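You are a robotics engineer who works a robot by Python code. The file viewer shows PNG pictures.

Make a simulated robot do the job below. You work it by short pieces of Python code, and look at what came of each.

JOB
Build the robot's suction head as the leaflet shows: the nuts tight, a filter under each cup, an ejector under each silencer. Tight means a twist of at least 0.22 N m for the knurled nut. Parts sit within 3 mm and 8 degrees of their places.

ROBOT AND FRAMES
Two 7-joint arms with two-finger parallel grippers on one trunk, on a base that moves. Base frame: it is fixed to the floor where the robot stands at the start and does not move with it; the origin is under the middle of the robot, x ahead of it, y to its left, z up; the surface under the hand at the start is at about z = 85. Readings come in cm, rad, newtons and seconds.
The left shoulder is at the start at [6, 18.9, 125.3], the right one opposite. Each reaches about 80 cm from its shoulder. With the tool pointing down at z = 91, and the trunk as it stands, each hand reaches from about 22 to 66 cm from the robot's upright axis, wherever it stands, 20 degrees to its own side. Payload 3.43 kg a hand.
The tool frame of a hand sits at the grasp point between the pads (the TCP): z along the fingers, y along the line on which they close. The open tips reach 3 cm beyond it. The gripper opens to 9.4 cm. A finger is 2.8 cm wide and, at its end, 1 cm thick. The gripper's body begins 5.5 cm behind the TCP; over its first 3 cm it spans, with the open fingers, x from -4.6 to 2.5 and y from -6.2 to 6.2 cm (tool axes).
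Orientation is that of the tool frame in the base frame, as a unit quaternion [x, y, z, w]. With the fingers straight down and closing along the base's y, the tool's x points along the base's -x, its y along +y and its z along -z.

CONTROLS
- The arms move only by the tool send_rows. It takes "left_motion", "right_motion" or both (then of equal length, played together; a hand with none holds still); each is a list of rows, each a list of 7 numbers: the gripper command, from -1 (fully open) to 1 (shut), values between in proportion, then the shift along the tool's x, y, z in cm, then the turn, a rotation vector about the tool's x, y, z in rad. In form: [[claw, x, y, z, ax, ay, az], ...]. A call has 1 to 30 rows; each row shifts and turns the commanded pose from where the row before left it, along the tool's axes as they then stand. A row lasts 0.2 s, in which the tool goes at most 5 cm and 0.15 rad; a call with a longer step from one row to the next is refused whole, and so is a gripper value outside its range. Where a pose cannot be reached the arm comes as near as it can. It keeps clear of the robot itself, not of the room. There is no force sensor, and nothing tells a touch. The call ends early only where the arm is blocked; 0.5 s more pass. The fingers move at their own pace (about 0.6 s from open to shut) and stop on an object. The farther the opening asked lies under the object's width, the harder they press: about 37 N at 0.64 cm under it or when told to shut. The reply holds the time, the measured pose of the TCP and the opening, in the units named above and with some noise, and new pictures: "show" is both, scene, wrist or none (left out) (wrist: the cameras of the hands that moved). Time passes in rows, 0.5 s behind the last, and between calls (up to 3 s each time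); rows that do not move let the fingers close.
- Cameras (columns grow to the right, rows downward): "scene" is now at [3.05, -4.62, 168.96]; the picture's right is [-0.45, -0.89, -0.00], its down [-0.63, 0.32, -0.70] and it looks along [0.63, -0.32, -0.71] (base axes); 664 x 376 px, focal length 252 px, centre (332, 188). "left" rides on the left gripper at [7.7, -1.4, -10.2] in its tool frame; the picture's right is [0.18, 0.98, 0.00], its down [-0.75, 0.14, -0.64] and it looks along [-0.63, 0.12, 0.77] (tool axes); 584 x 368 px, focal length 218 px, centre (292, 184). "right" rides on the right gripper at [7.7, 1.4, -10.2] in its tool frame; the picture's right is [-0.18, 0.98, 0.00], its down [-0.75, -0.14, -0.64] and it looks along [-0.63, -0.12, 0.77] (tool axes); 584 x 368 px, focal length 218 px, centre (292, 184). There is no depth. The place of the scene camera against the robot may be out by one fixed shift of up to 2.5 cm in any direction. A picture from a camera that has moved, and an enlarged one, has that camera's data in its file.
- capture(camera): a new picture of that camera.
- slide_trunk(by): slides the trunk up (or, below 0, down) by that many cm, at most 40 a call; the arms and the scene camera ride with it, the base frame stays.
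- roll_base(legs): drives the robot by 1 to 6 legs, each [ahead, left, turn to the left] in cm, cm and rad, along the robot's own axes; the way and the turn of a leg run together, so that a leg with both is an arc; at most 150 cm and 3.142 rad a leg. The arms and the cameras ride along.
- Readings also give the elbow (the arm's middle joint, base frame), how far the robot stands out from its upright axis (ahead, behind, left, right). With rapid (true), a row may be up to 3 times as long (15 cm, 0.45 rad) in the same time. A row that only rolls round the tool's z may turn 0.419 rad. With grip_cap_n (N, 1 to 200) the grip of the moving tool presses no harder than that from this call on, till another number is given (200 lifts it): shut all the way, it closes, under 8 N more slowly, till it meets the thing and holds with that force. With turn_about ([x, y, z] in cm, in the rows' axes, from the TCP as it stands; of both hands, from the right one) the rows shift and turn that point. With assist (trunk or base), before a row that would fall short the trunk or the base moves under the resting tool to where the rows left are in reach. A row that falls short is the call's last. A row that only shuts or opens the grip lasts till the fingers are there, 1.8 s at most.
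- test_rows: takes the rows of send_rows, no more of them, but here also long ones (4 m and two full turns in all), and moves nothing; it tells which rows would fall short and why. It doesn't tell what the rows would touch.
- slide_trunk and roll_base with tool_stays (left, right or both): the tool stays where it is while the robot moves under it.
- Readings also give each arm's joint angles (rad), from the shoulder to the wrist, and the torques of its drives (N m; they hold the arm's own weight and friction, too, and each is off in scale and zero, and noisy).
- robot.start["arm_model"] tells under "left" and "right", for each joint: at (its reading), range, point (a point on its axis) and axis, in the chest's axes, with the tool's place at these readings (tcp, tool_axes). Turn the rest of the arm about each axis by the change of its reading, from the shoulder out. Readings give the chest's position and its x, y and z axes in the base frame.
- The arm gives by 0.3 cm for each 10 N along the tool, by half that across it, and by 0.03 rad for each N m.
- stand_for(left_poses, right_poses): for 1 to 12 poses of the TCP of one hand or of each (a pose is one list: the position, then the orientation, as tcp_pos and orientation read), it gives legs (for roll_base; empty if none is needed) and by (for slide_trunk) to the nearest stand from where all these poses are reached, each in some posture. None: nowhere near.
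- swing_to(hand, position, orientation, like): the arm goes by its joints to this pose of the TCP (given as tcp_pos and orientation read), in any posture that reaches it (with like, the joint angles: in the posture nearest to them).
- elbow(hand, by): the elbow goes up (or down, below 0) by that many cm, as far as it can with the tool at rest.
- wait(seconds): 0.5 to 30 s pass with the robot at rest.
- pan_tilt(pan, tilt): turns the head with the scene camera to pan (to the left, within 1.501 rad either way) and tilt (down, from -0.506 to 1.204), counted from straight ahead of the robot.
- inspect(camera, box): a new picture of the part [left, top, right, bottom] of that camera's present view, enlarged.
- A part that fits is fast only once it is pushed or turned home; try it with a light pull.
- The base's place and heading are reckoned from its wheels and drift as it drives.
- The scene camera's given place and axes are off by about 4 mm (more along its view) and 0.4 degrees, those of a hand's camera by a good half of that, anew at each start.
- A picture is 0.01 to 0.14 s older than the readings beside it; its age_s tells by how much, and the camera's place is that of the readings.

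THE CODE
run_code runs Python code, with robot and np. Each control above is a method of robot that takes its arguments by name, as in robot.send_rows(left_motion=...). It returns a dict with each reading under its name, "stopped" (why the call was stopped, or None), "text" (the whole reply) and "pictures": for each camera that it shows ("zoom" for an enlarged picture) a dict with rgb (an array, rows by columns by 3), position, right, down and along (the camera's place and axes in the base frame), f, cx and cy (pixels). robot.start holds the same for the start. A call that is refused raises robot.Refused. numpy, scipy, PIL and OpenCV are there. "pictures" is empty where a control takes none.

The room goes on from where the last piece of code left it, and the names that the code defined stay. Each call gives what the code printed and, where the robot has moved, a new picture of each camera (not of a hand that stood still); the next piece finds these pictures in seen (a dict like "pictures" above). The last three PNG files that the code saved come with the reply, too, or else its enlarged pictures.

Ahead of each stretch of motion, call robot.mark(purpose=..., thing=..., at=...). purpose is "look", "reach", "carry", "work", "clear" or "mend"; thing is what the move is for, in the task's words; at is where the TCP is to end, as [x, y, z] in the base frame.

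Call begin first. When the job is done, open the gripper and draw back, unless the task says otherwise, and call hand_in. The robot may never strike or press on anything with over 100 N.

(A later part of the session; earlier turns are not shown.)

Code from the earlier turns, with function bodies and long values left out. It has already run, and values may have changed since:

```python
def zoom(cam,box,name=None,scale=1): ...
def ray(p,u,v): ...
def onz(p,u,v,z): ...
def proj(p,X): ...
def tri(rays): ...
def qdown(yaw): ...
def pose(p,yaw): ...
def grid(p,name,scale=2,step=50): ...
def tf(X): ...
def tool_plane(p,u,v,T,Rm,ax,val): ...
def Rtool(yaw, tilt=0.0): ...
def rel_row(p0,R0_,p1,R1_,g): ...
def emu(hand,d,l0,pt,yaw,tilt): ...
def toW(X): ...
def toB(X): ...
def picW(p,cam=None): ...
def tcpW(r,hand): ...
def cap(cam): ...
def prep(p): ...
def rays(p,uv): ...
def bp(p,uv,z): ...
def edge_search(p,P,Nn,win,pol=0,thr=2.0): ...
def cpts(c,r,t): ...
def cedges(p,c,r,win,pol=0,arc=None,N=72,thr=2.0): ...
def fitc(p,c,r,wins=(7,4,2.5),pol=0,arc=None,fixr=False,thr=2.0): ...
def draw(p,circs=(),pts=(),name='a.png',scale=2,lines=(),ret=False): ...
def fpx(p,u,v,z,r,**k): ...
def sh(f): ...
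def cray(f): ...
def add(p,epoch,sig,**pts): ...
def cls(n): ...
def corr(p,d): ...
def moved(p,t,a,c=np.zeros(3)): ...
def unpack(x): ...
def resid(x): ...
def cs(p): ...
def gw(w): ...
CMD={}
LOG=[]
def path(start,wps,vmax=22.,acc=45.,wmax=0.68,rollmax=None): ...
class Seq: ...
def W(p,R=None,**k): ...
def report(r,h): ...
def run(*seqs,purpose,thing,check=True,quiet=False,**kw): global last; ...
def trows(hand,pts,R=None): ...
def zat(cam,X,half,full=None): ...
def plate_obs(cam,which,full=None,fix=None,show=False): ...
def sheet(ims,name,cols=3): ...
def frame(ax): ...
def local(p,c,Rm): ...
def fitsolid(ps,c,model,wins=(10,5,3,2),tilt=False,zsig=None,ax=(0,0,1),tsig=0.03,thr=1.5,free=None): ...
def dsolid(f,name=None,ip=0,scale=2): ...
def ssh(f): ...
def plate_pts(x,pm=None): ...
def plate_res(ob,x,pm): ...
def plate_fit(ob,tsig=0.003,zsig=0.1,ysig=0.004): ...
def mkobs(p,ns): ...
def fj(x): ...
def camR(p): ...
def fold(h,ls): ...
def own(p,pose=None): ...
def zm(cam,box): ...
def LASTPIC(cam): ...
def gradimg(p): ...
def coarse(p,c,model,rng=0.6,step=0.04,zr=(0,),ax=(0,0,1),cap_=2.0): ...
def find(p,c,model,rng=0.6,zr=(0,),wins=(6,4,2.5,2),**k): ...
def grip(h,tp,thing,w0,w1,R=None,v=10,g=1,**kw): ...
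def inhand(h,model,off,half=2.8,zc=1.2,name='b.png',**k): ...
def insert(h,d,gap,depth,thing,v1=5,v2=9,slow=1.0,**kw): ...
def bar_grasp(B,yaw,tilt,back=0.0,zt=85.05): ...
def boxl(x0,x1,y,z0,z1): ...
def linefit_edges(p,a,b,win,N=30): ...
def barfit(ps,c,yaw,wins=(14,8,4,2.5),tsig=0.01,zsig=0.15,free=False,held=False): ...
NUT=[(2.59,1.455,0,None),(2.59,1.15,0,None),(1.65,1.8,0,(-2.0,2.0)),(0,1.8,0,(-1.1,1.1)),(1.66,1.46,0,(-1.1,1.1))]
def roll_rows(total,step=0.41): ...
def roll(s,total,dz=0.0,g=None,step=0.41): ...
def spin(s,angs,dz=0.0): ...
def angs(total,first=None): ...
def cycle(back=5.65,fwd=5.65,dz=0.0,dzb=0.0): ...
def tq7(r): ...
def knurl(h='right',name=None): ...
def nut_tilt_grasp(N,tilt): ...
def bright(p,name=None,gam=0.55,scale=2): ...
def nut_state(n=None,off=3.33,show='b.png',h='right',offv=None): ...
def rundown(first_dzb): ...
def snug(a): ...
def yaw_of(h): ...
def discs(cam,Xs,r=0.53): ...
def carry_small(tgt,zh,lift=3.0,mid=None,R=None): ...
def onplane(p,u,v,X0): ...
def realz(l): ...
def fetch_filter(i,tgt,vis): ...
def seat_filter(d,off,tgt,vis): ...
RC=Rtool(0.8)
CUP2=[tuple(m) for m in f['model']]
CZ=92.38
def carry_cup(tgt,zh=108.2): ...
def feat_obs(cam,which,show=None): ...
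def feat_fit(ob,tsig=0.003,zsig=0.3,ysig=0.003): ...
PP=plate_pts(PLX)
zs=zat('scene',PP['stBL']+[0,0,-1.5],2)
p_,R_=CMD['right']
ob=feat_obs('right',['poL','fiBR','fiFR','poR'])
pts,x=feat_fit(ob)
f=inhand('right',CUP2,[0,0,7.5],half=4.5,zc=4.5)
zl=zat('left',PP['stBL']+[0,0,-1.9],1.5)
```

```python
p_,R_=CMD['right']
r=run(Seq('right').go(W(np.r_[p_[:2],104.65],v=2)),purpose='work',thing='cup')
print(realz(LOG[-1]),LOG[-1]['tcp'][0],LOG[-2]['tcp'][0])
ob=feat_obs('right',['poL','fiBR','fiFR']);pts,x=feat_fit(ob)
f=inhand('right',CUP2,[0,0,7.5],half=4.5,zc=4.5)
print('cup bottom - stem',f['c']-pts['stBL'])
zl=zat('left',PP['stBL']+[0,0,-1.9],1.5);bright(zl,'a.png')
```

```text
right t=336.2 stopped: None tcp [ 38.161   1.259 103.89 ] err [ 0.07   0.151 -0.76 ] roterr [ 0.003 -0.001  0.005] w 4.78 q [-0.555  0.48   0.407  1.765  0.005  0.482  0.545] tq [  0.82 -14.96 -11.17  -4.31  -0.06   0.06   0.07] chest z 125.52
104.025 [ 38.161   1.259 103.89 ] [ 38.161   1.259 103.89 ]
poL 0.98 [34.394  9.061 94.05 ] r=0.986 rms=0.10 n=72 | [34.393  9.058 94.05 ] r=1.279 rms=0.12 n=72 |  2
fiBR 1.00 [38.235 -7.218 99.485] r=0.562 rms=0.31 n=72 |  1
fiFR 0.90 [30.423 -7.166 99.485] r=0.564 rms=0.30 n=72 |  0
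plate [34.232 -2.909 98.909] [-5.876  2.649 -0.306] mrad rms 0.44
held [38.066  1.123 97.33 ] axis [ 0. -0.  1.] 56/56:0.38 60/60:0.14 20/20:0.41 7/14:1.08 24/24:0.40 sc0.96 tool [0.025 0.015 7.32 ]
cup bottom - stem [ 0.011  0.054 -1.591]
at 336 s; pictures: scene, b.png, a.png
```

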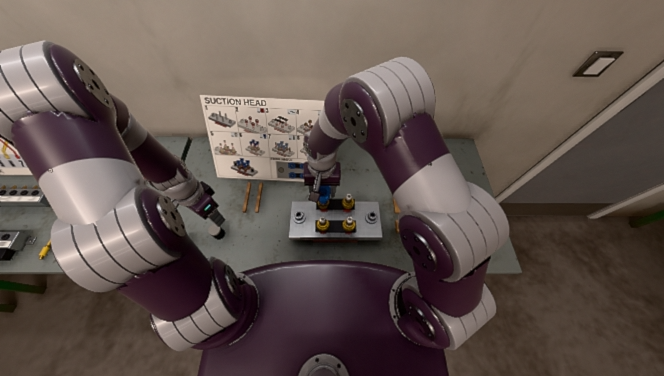

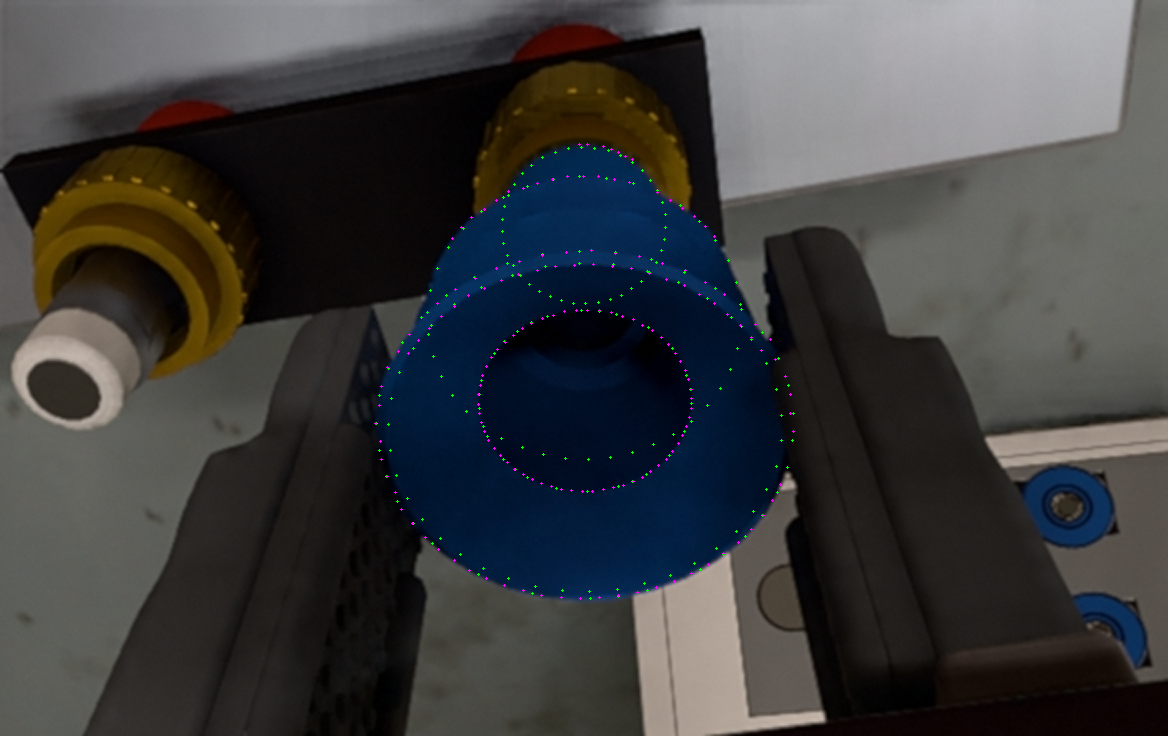

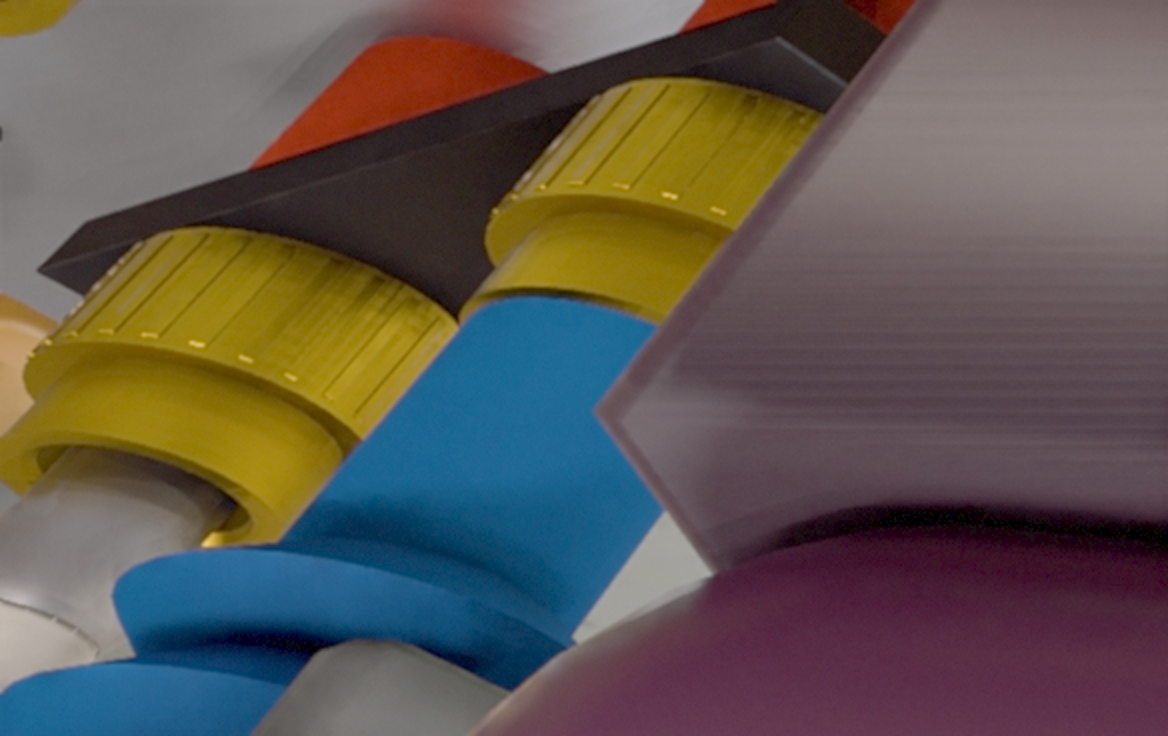

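```python
CUPZ=-1.6
for l in LOG[-9:]: print(l['h'],l['cmd'][0],l['tcp'][0],l['r']['right_grip_width'])
def release_cup(zr=104.15,w=6.4):
    p_,R_=CMD['right']
    return run(Seq('right').go(W(np.r_[p_[:2],zr],v=5)).hold(1,g=gw(w)),purpose='clear',thing='cup')
def reach_cup(c):
    p_,R_=CMD['right'];tp=np.r_[c,CZ+1.2]
    s=Seq('right').go(W(np.r_[p_[:2],109.5],b=2,v=14,g=gw(6.4)),W(np.r_[c,103],RC,b=5),W(tp+[0,0,3.5],b=0.5,v=16),W(tp,v=9)).hold(1).hold(1,g=1)
    return s
s=reach_cup([42.14,-35.37]);print(len(s.rows));print(np.round(s.rows,2))
```

```text
right [ 30.457  -6.794 101.345] [ 30.537  -6.64  100.98 ] 3.42
right [ 42.3  -28.25  97.  ] [ 42.561 -28.162  96.64 ] 6.41
right [ 42.143 -28.369  93.58 ] [ 42.318 -28.293  93.21 ] 4.78
right [ 38.118   1.232 108.2  ] [ 38.295   1.532 107.87 ] 4.78
right [ 38.04    1.048 105.962] [ 38.162   1.088 105.79 ] 4.78
right [ 38.09    1.108 103.962] [ 38.147   1.26  103.85 ] 4.78
right [ 38.09    1.108 103.412] [ 38.153   1.252 103.84 ] 4.78
right [ 38.09    1.108 104.4  ] [ 38.161   1.259 103.89 ] 4.78
right [ 38.09    1.108 104.65 ] [ 38.161   1.259 103.89 ] 4.78
18
[[-0.36  0.    0.   -0.81  0.    0.    0.  ]
 [-0.36 -0.   -0.01 -2.32  0.    0.   -0.  ]
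 [-0.36 -0.23 -2.03 -1.36  0.    0.   -0.04]
 [-0.36 -0.26 -3.97  0.7   0.    0.   -0.09]
 [-0.36  0.09 -4.1   0.73  0.    0.   -0.09]
 [-0.36  0.45 -4.08  0.73  0.    0.   -0.09]
 [-0.36  0.81 -4.02  0.73  0.    0.   -0.09]
 [-0.36  1.17 -3.93  0.73  0.    0.   -0.09]
 [-0.36  1.52 -3.81  0.73  0.    0.   -0.09]
 [-0.36  1.85 -3.66  0.73  0.    0.   -0.09]
 [-0.36  2.06 -3.31  1.03  0.    0.   -0.09]
 [-0.36  1.23 -1.64  2.21  0.    0.   -0.04]
 [-0.36  0.06 -0.07  2.89  0.    0.   -0.  ]
 [-0.36  0.    0.    1.85  0.    0.    0.  ]
 [-0.36  0.    0.    1.7   0.    0.    0.  ]
 [-0.36  0.    0.    0.81  0.    0.    0.  ]
 [-0.36  0.    0.    0.    0.    0.    0.  ]
 [ 1.    0.    0.    0.    0.    0.    0.  ]]
at 336 s; pictures: none, as the robot has not moved
```

```python
release_cup()
s=reach_cup([42.12,-35.37]);r=run(s,purpose='reach',thing='cup')
assert 4.6<r['right_grip_width']<4.95
f=inhand('right',CUP2,[0,0,7.3],half=4.5,zc=4.5)
zl=zat('left',PP['stBL']+[0,0,1],5);bright(zl,'a.png')
```

```text
right t=337.2 stopped: None tcp [ 38.279   1.136 103.94 ] err [ 0.189  0.028 -0.21 ] roterr [ 0.003 -0.001  0.003] w 6.37 q [-0.553  0.487  0.407  1.761  0.002  0.483  0.546] tq [ -0.02 -11.1   -9.03  -3.36   0.    -0.02   0.06] chest z 125.46
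right t=341.6 stopped: None tcp [ 42.26  -35.436  93.16 ] err [ 0.14  -0.066 -0.42 ] roterr [ 0.003 -0.003 -0.002] w 4.77 q [ 0.431  0.796  0.468  1.539  0.012  0.339 -1.241] tq [  0.32 -12.54  -7.7   -2.36   0.02   0.01  -0.01] chest z 125.48
held [ 42.174 -35.308  86.206] axis [0. 0. 1.] 57/58:0.37 60/60:0.22 21/21:0.34 14/14:0.41 23/23:0.45 sc0.96 tool [-0.083  0.005  7.374]
at 342 s; pictures: scene, right, b.png, a.png
```

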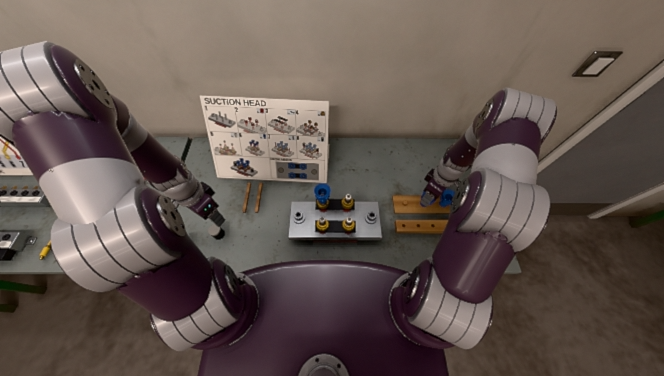

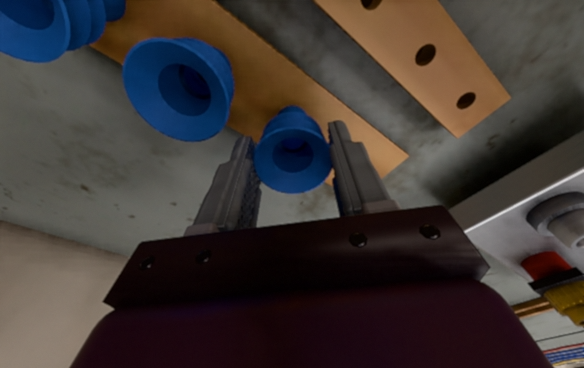

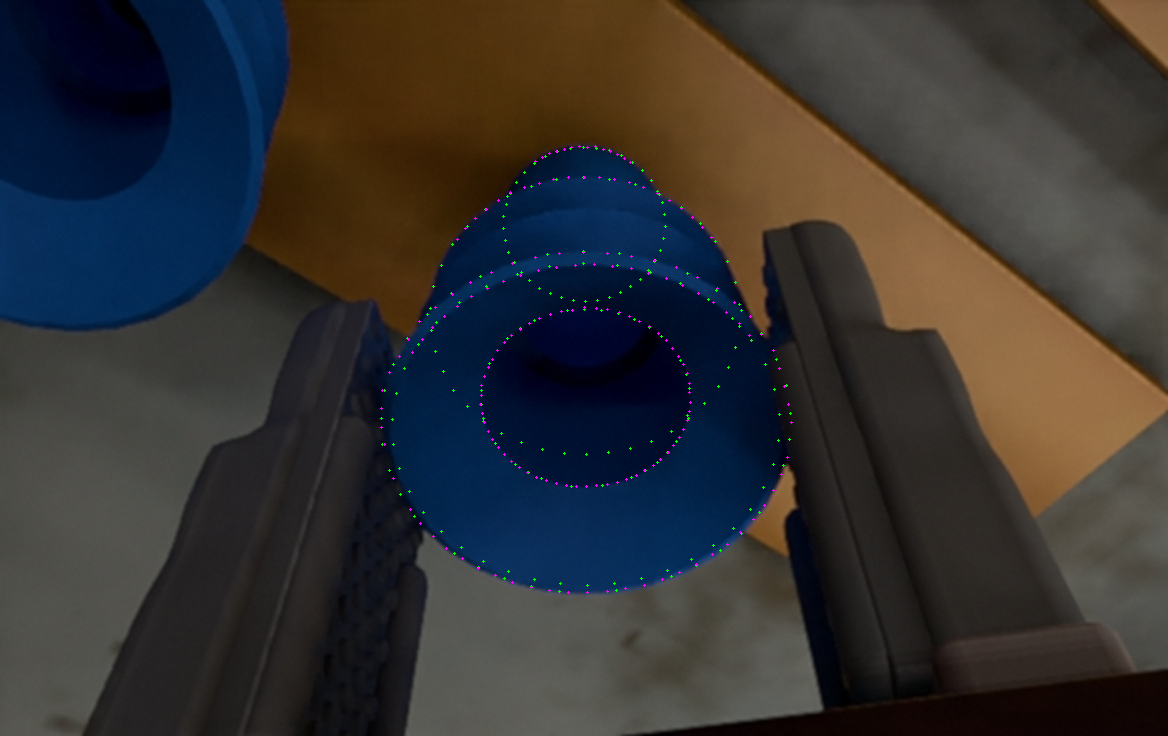

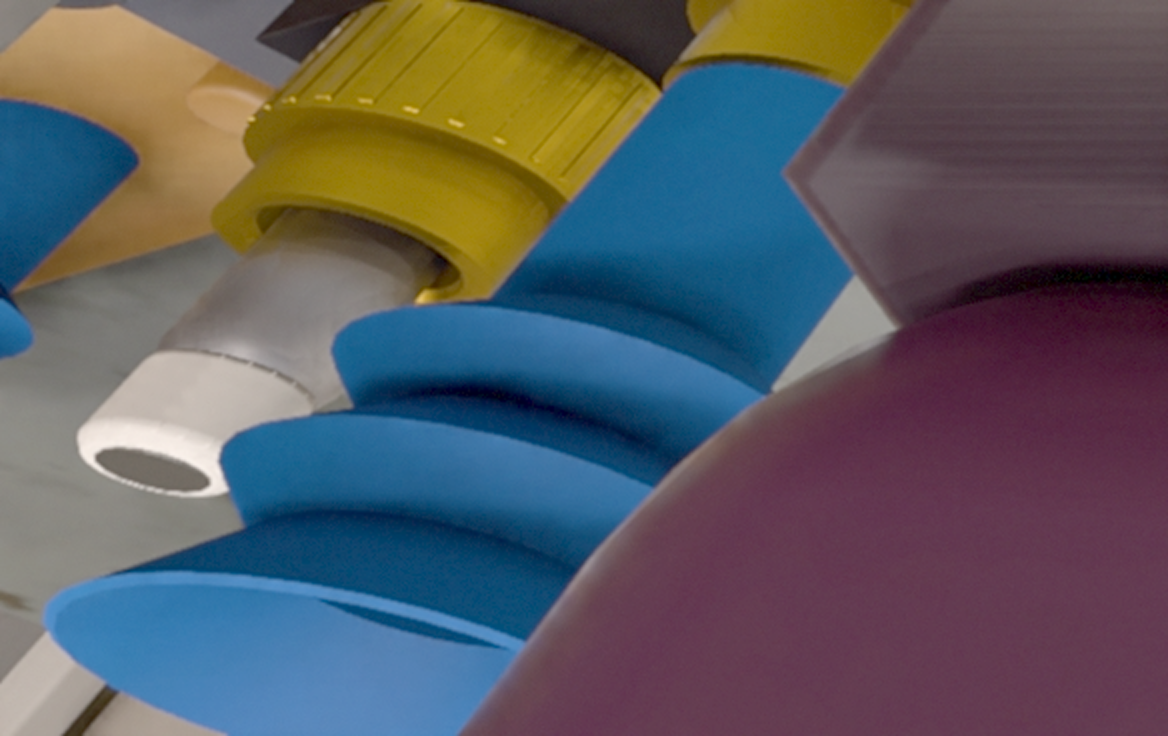

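```python
def cup_meas(st,feats,tz=7.35):
    ob=feat_obs('right',feats,show='c.png');pts,x=feat_fit(ob)
    f=inhand('right',CUP2,[0,0,tz],half=4.5,zc=4.5)
    d=pts['st'+st]-f['c'];print('stem - cup bottom',d);return d
r=run(carry_cup(PP['stFL']+[-0.15,-0.15,0],zh=107.8),purpose='carry',thing='cup')
d=cup_meas('FL',['poL','cuBL','fiBR','fiFR','poR'])
```

```text
right t=345.3 stopped: None tcp [ 30.591   1.213 107.39 ] err [ 0.203  0.136 -0.41 ] roterr [0.004 0.001 0.001] w 4.77 q [-0.679  0.248  0.464  1.993  0.007  0.433  0.674] tq [ 0.26 -9.67 -7.96 -2.73  0.13  0.   -0.07] chest z 125.88
poL 1.00 [34.335  9.042 94.05 ] r=0.970 rms=0.14 n=72 | [34.326  9.036 94.05 ] r=1.259 rms=0.18 n=72 |  2
cuBL 0.85 [ 38.209   1.184 102.15 ] r=1.354 rms=0.19 n=65 | [ 38.233   1.186 103.025] r=2.524 rms=0.39 n=43 |  2
fiBR 0.41 [38.606 -6.239 99.485] r=0.460 rms=0.40 n=11 |  0
fiFR 1.00 [30.517 -6.898 99.485] r=0.547 rms=0.24 n=72 |  1
poR 0.90 [ 34.28 -14.74  94.05] r=0.940 rms=0.45 n=52 | [ 34.302 -14.749  94.05 ] r=1.263 rms=0.33 n=51 |  1
plate [34.237 -2.798 98.639] [-1.528 -1.595  2.059] mrad rms 0.52
held [ 30.495   1.084 100.43 ] axis [0. 0. 1.] 50/54:0.46 60/60:0.13 20/20:0.45 14/14:0.62 24/24:0.45 sc0.97 tool [-0.107  0.006  7.37 ]
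stem - cup bottom [-0.052  0.124 -1.79 ]
at 345 s; pictures: scene, right, c.png, b.png
```

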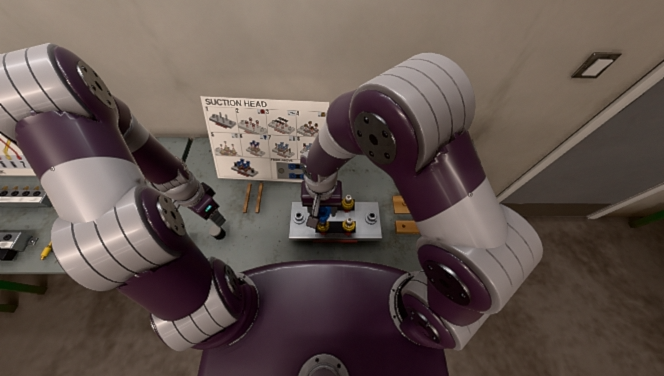

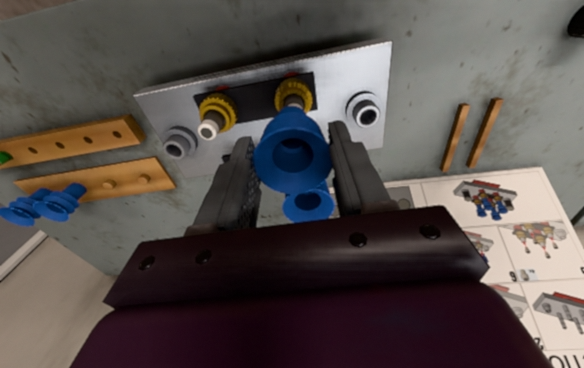

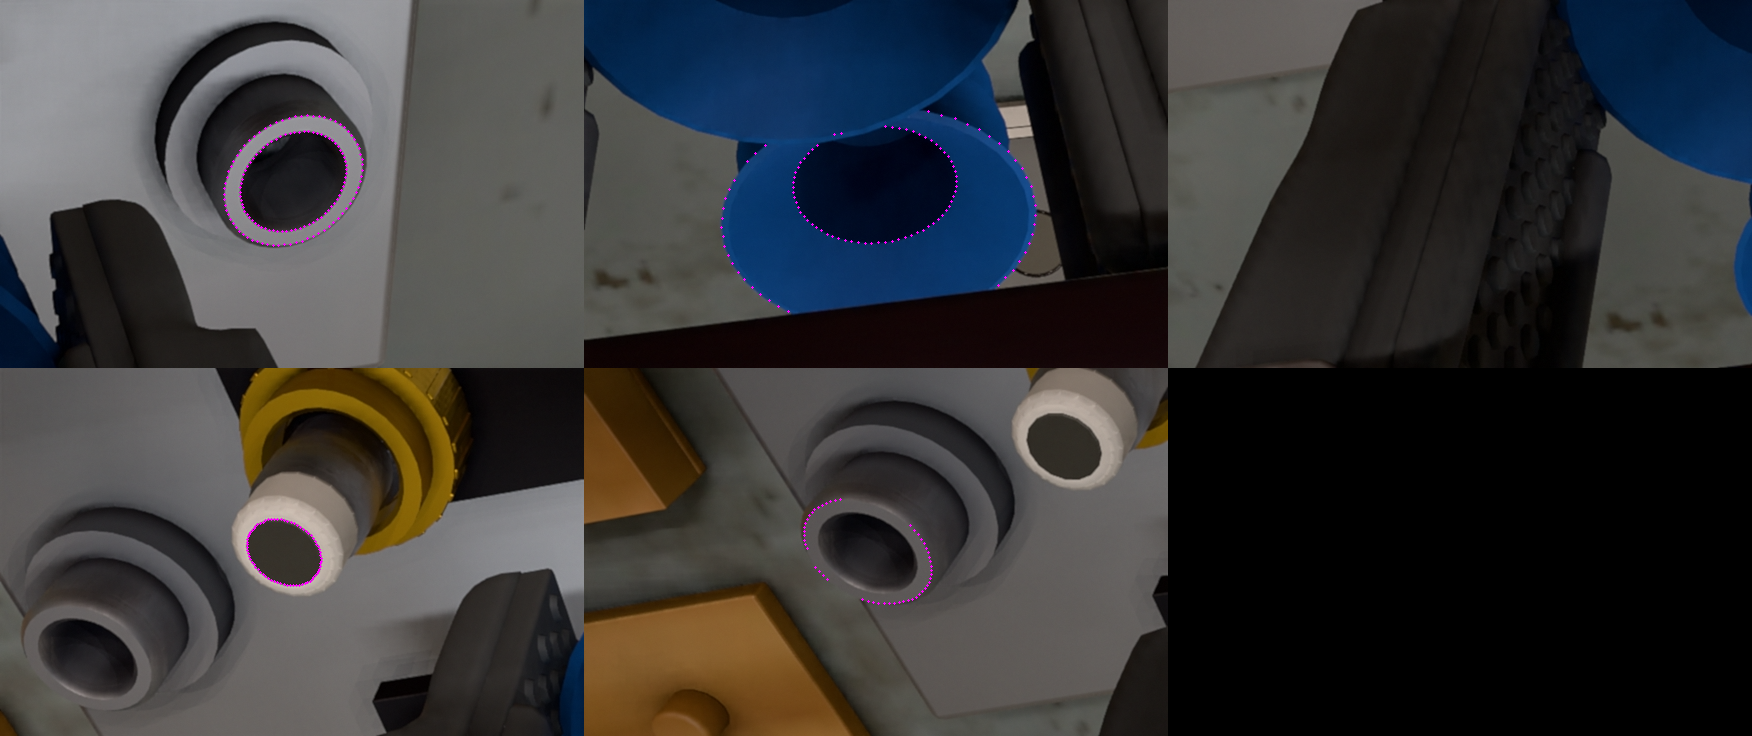

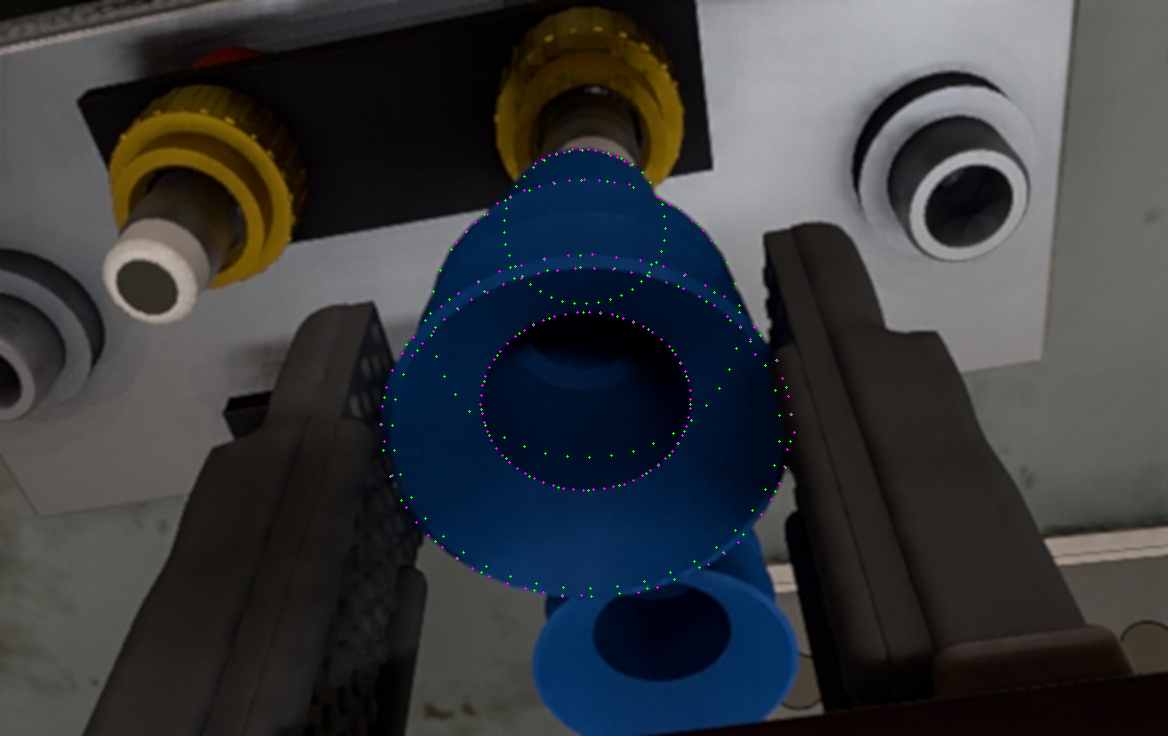

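```python
def push_cup(d,zend=103.55,k=0.8):
    p_,R_=CMD['right'];b=p_[:2]+k*np.array(d[:2])
    s=Seq('right').go(W(np.r_[b,p_[2]-0.5],b=0.2,v=5),W(np.r_[b,104.6],v=5,b=0.1),W(np.r_[b,zend],v=4))
    return run(s,purpose='carry',thing='cup')
r=push_cup(d)
print(realz(LOG[-1]))
d=cup_meas('FL',['poL','fiFR','poR'],tz=7.1)
zl=zat('left',PP['stFL']+[0,0,-1.0],2.5);bright(zl,'a.png')
```

```text
right t=346.7 stopped: None tcp [ 30.44    1.282 104.03 ] err [0.093 0.105 0.48 ] roterr [ 0.003 -0.003 -0.001] w 4.77 q [-0.682  0.318  0.511  1.962  0.003  0.346  0.679] tq [-0.53 -3.29 -1.72 -1.1   0.09 -0.52  0.04] chest z 125.48
104.0
poL 0.90 [33.895  8.773 94.05 ] r=0.931 rms=0.13 n=72 | [33.886  8.768 94.05 ] r=1.205 rms=0.25 n=72 |  2
fiFR 1.00 [30.167 -6.418 99.485] r=0.522 rms=0.32 n=72 |  1
poR 0.86 [ 33.873 -14.123  94.05 ] r=0.935 rms=0.29 n=50 | [ 33.864 -14.118  94.05 ] r=1.218 rms=0.34 n=55 |  2
plate [34.278 -2.796 97.826] [-3.308 -4.107  9.986] mrad rms 0.46
held [30.44   1.187 96.21 ] axis [ 0. -0.  1.] 52/56:0.52 60/60:0.18 20/20:0.45 9/14:1.02 22/22:0.47 sc0.96 tool [-0.093  0.01   7.34 ]
stem - cup bottom [0.051 0.03  1.638]
at 347 s; pictures: scene, right, c.png, b.png, a.png
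```

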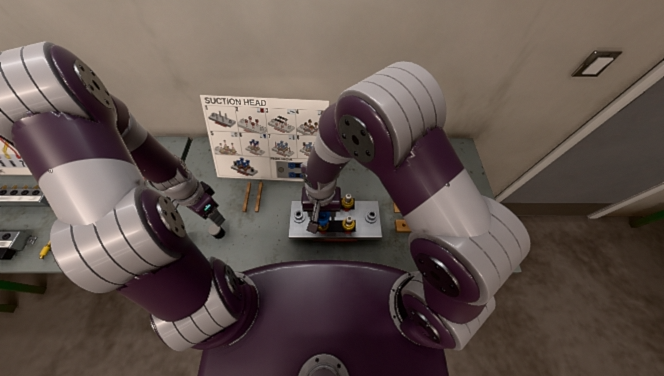

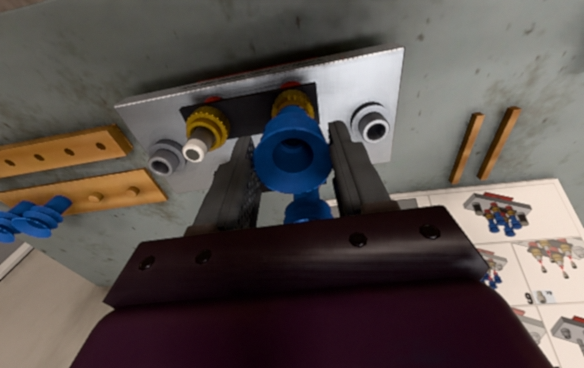

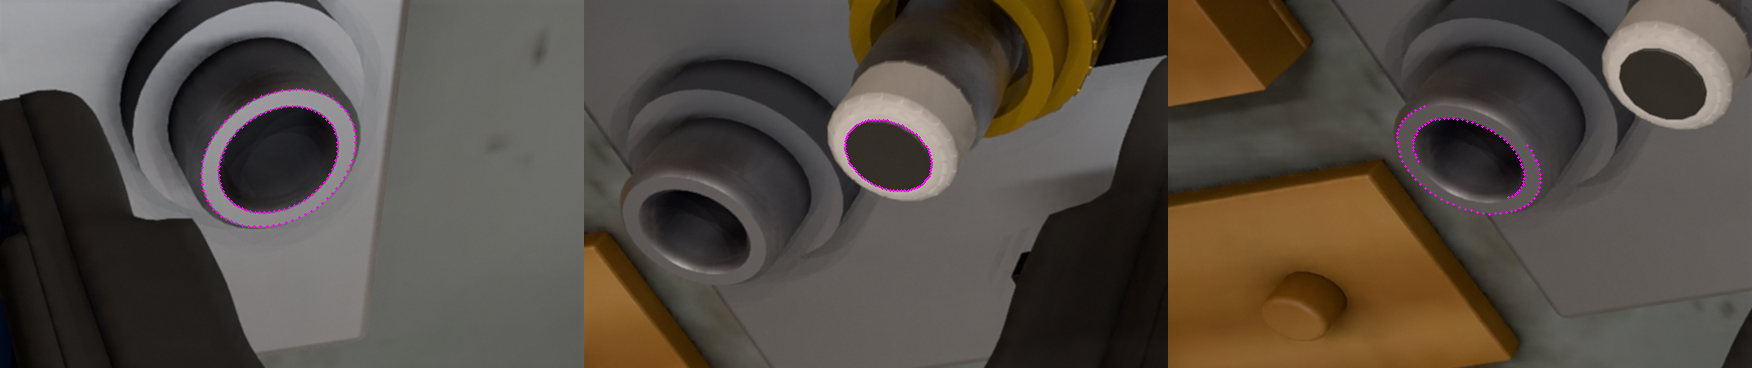

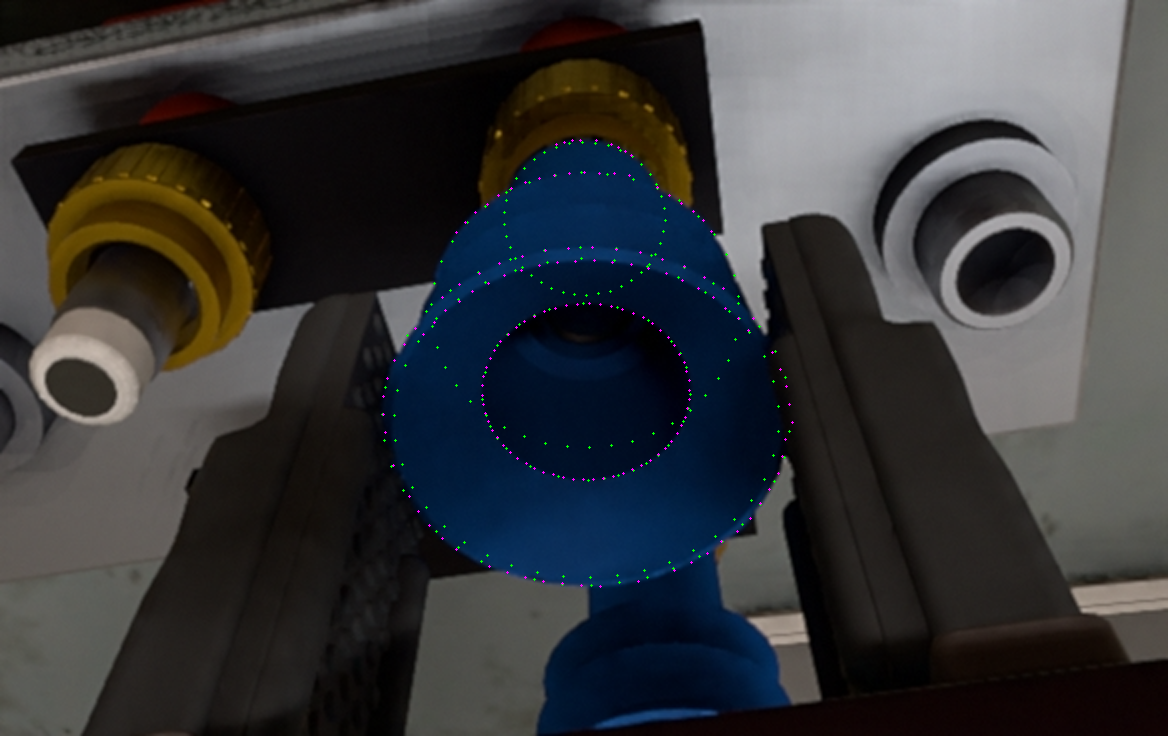

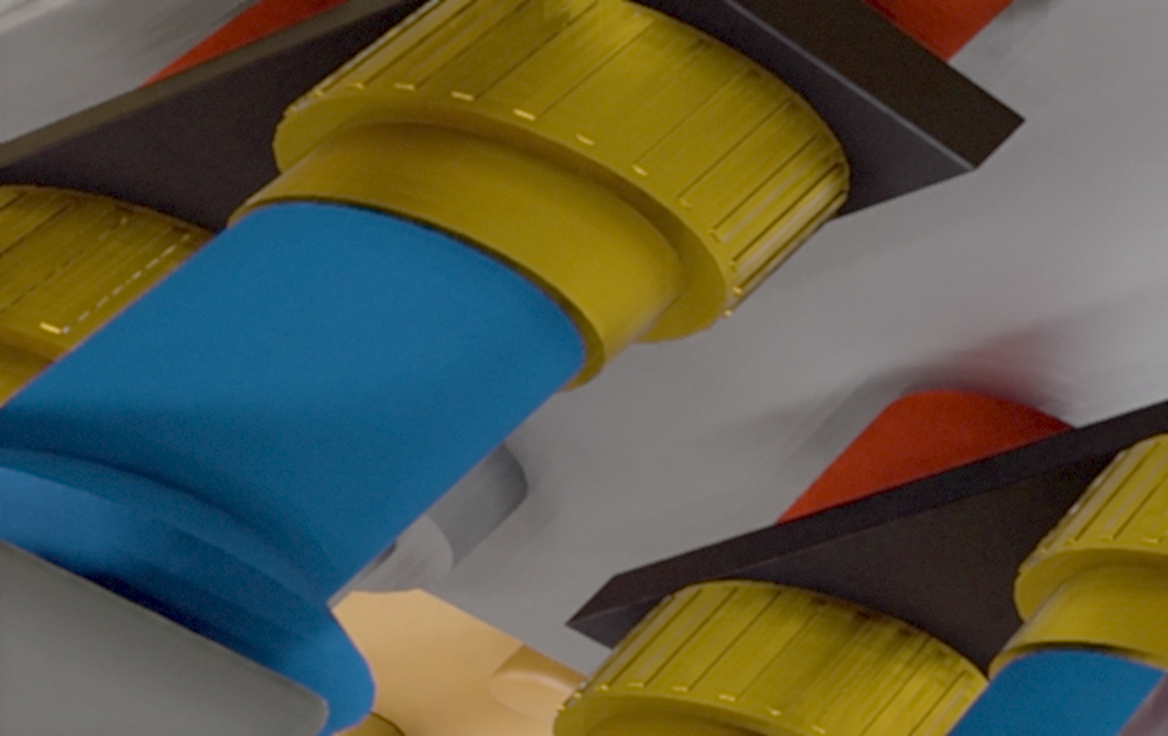

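```python
def pull_test(h,thing,dz=0.78):
    p_,R_=CMD[h];z0=LOG[-1]['tcp'][0][2]
    run(Seq(h).go(W(np.r_[p_[:2],z0+dz],v=4)),purpose='work',thing=thing)
    z1=LOG[-1]['tcp'][0][2];print('pull: hand rose',round(z1-z0,2));return z1-z0
def let_go(h,w,thing):
    return run(Seq(h).hold(1,g=gw(w)),purpose='clear',thing=thing)
rise=pull_test('right','cup');assert rise<0.2
let_go('right',6.4,'cup')
s=reach_cup([42.14,-42.35]);r=run(s,purpose='reach',thing='cup')
assert 4.6<r['right_grip_width']<4.95
f=inhand('right',CUP2,[0,0,7.3],half=4.5,zc=4.5)
zl=zat('left',PP['stFL']+[0,0,1],5);bright(zl,'a.png')
```

```text
right t=347.8 stopped: None tcp [ 30.435   1.303 104.62 ] err [ 0.088  0.127 -0.19 ] roterr [ 0.002  0.001 -0.001] w 4.77 q [-0.684  0.3    0.504  1.97   0.007  0.365  0.675] tq [-0.02 -9.09 -8.07 -3.04 -0.05  0.02  0.  ] chest z 125.33
pull: hand rose 0.59
Traceback (most recent call last):
  File "code114", line 7, in <module>
    rise=pull_test('right','cup');assert rise<0.2
                                         ^^^^^^^^
AssertionError
at 348 s; pictures: scene, right
```

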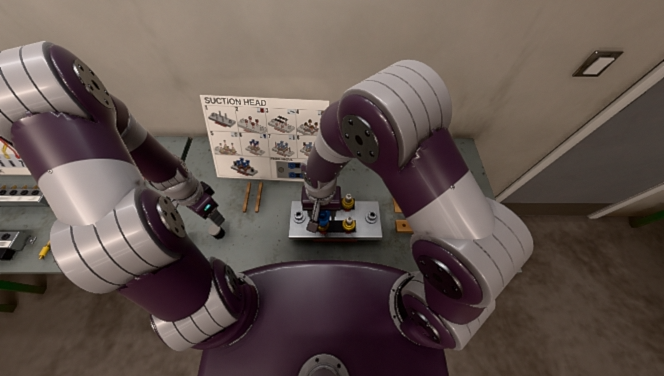

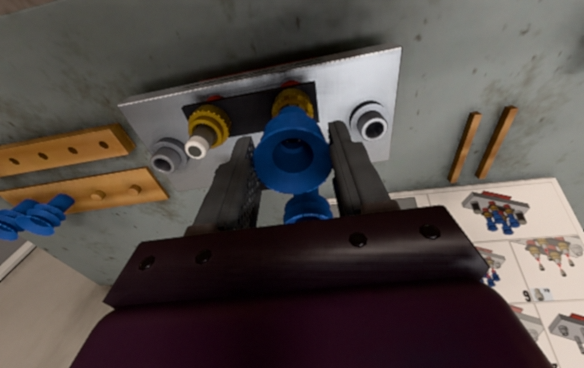

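```python
print(realz(LOG[-1]),[ (l['tcp'][0][2],l['pic']['position'][2]-10.09,l['r']['chest position']) for l in LOG[-3:]])
d=cup_meas('FL',['poL','fiFR','poR'],tz=7.3)
zl=zat('left',PP['stFL']+[0,0,-1.0],2.5);bright(zl,'a.png')
```

```text
104.525 [(np.float64(107.39), np.float64(107.45), [14.21, -9.46, 125.88]), (np.float64(104.03), np.float64(103.97), [14.04, -9.36, 125.48]), (np.float64(104.62), np.float64(104.42999999999999), [14.25, -9.39, 125.33])]
poL 0.99 [34.371  8.995 94.05 ] r=0.969 rms=0.11 n=72 | [34.362  8.99  94.05 ] r=1.254 rms=0.21 n=72 |  2
fiFR 1.00 [30.566 -6.908 99.485] r=0.549 rms=0.31 n=72 |  1
poR 0.90 [ 34.306 -14.745  94.05 ] r=0.940 rms=0.48 n=54 | [ 34.335 -14.765  94.05 ] r=1.261 rms=0.28 n=55 |  1
plate [34.301 -2.826 98.574] [-2.662 -2.524  4.193] mrad rms 0.45
held [30.435  1.189 97.482] axis [0. 0. 1.] 50/53:0.51 60/60:0.14 20/20:0.40 14/14:0.71 23/23:0.29 sc0.97 tool [-0.088  0.013  7.328]
stem - cup bottom [ 0.076 -0.005  1.098]
at 348 s; pictures: c.png, b.png, a.png
```

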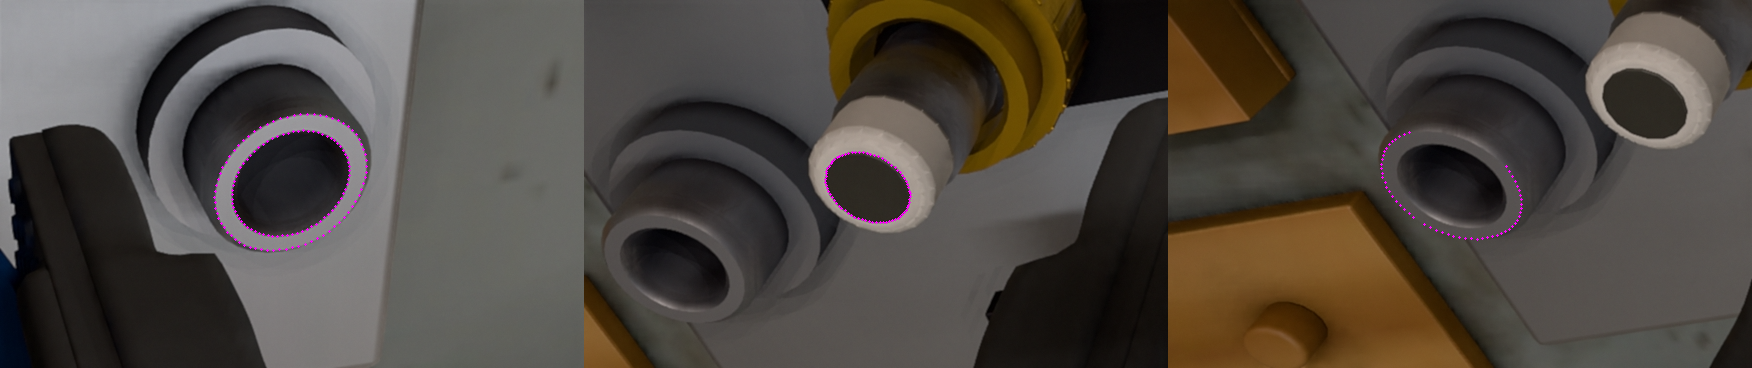

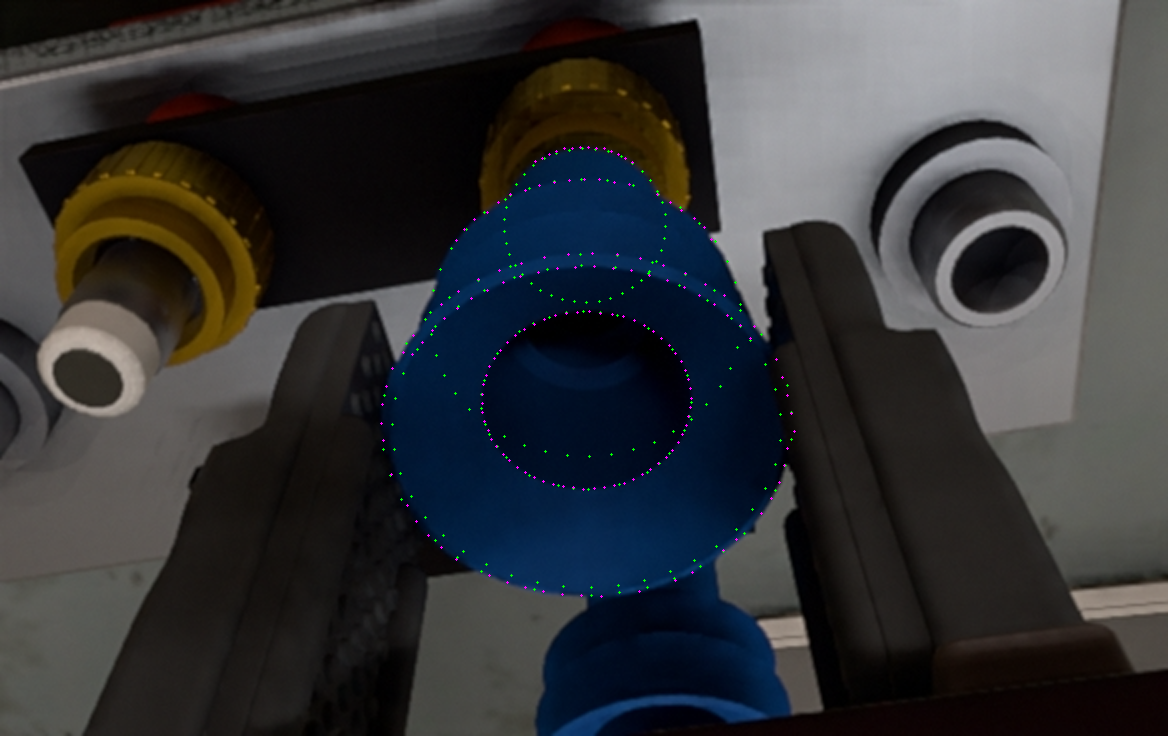

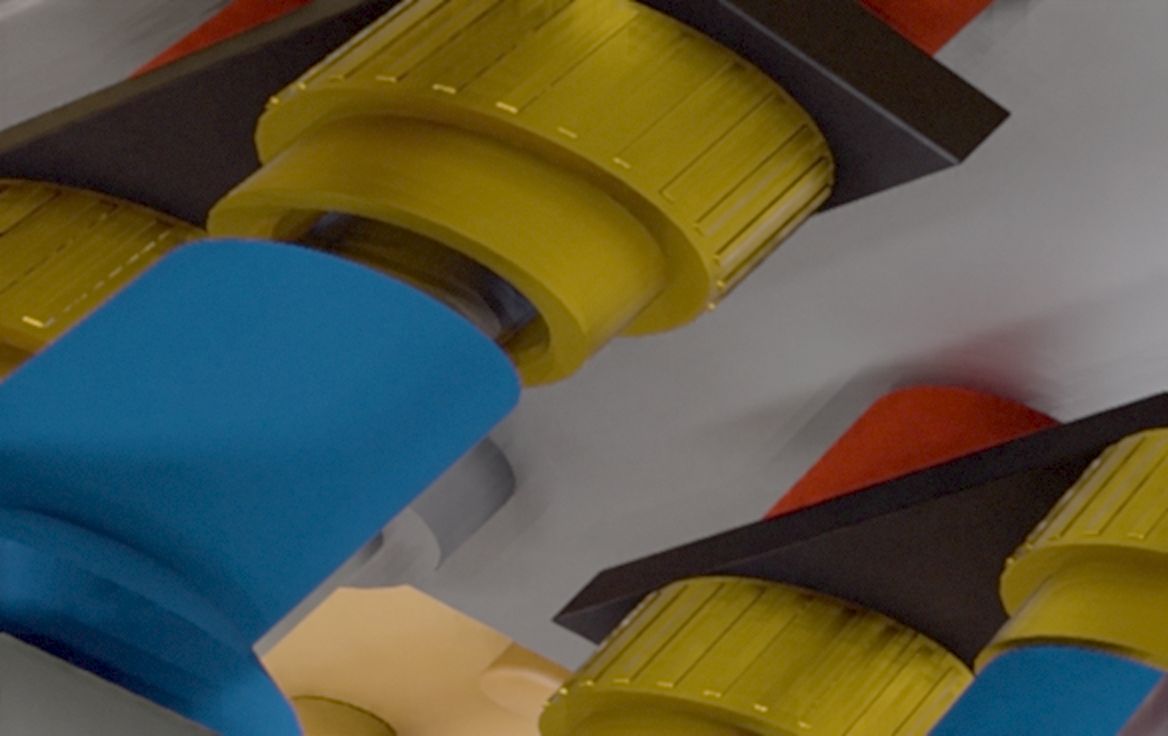

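```python
p_,R_=CMD['right']
r=run(Seq('right').go(W(np.r_[p_[:2]+[0.04,0],103.3],v=3.5)),purpose='mend',thing='cup')
print(realz(LOG[-1]))
d=cup_meas('FL',['poL','fiFR','poR'],tz=6.8)
zl=zat('left',PP['stFL']+[0,0,-1.0],2.5);bright(zl,'a.png')
```

```text
right t=348.6 stopped: None tcp [ 30.467   1.265 103.98 ] err [0.081 0.089 0.68 ] roterr [ 0.005 -0.007  0.005] w 4.77 q [-0.682  0.319  0.513  1.958  0.002  0.342  0.677] tq [-0.63 -2.92 -1.42 -0.53  0.26 -0.54  0.18] chest z 125.43
103.955
poL 0.71 [33.783  8.637 94.05 ] r=0.921 rms=0.13 n=72 | [33.773  8.633 94.05 ] r=1.192 rms=0.27 n=72 |  1
fiFR 1.00 [30.04  -6.369 99.485] r=0.516 rms=0.32 n=72 |  1
poR 0.64 [ 33.707 -14.059  94.05 ] r=0.931 rms=0.34 n=52 | [ 33.695 -14.051  94.05 ] r=1.207 rms=0.33 n=53 |  2
plate [34.245 -2.867 97.655] [-6.627 -5.036 12.318] mrad rms 0.46
held [30.477  1.182 96.   ] axis [0. 0. 1.] 53/57:0.54 60/60:0.19 20/20:0.51 3/11:1.16 24/24:0.54 sc0.83 tool [-0.09   0.006  7.3  ]
stem - cup bottom [-0.005 -0.024  1.682]
at 349 s; pictures: scene, right, c.png, b.png, a.png
```

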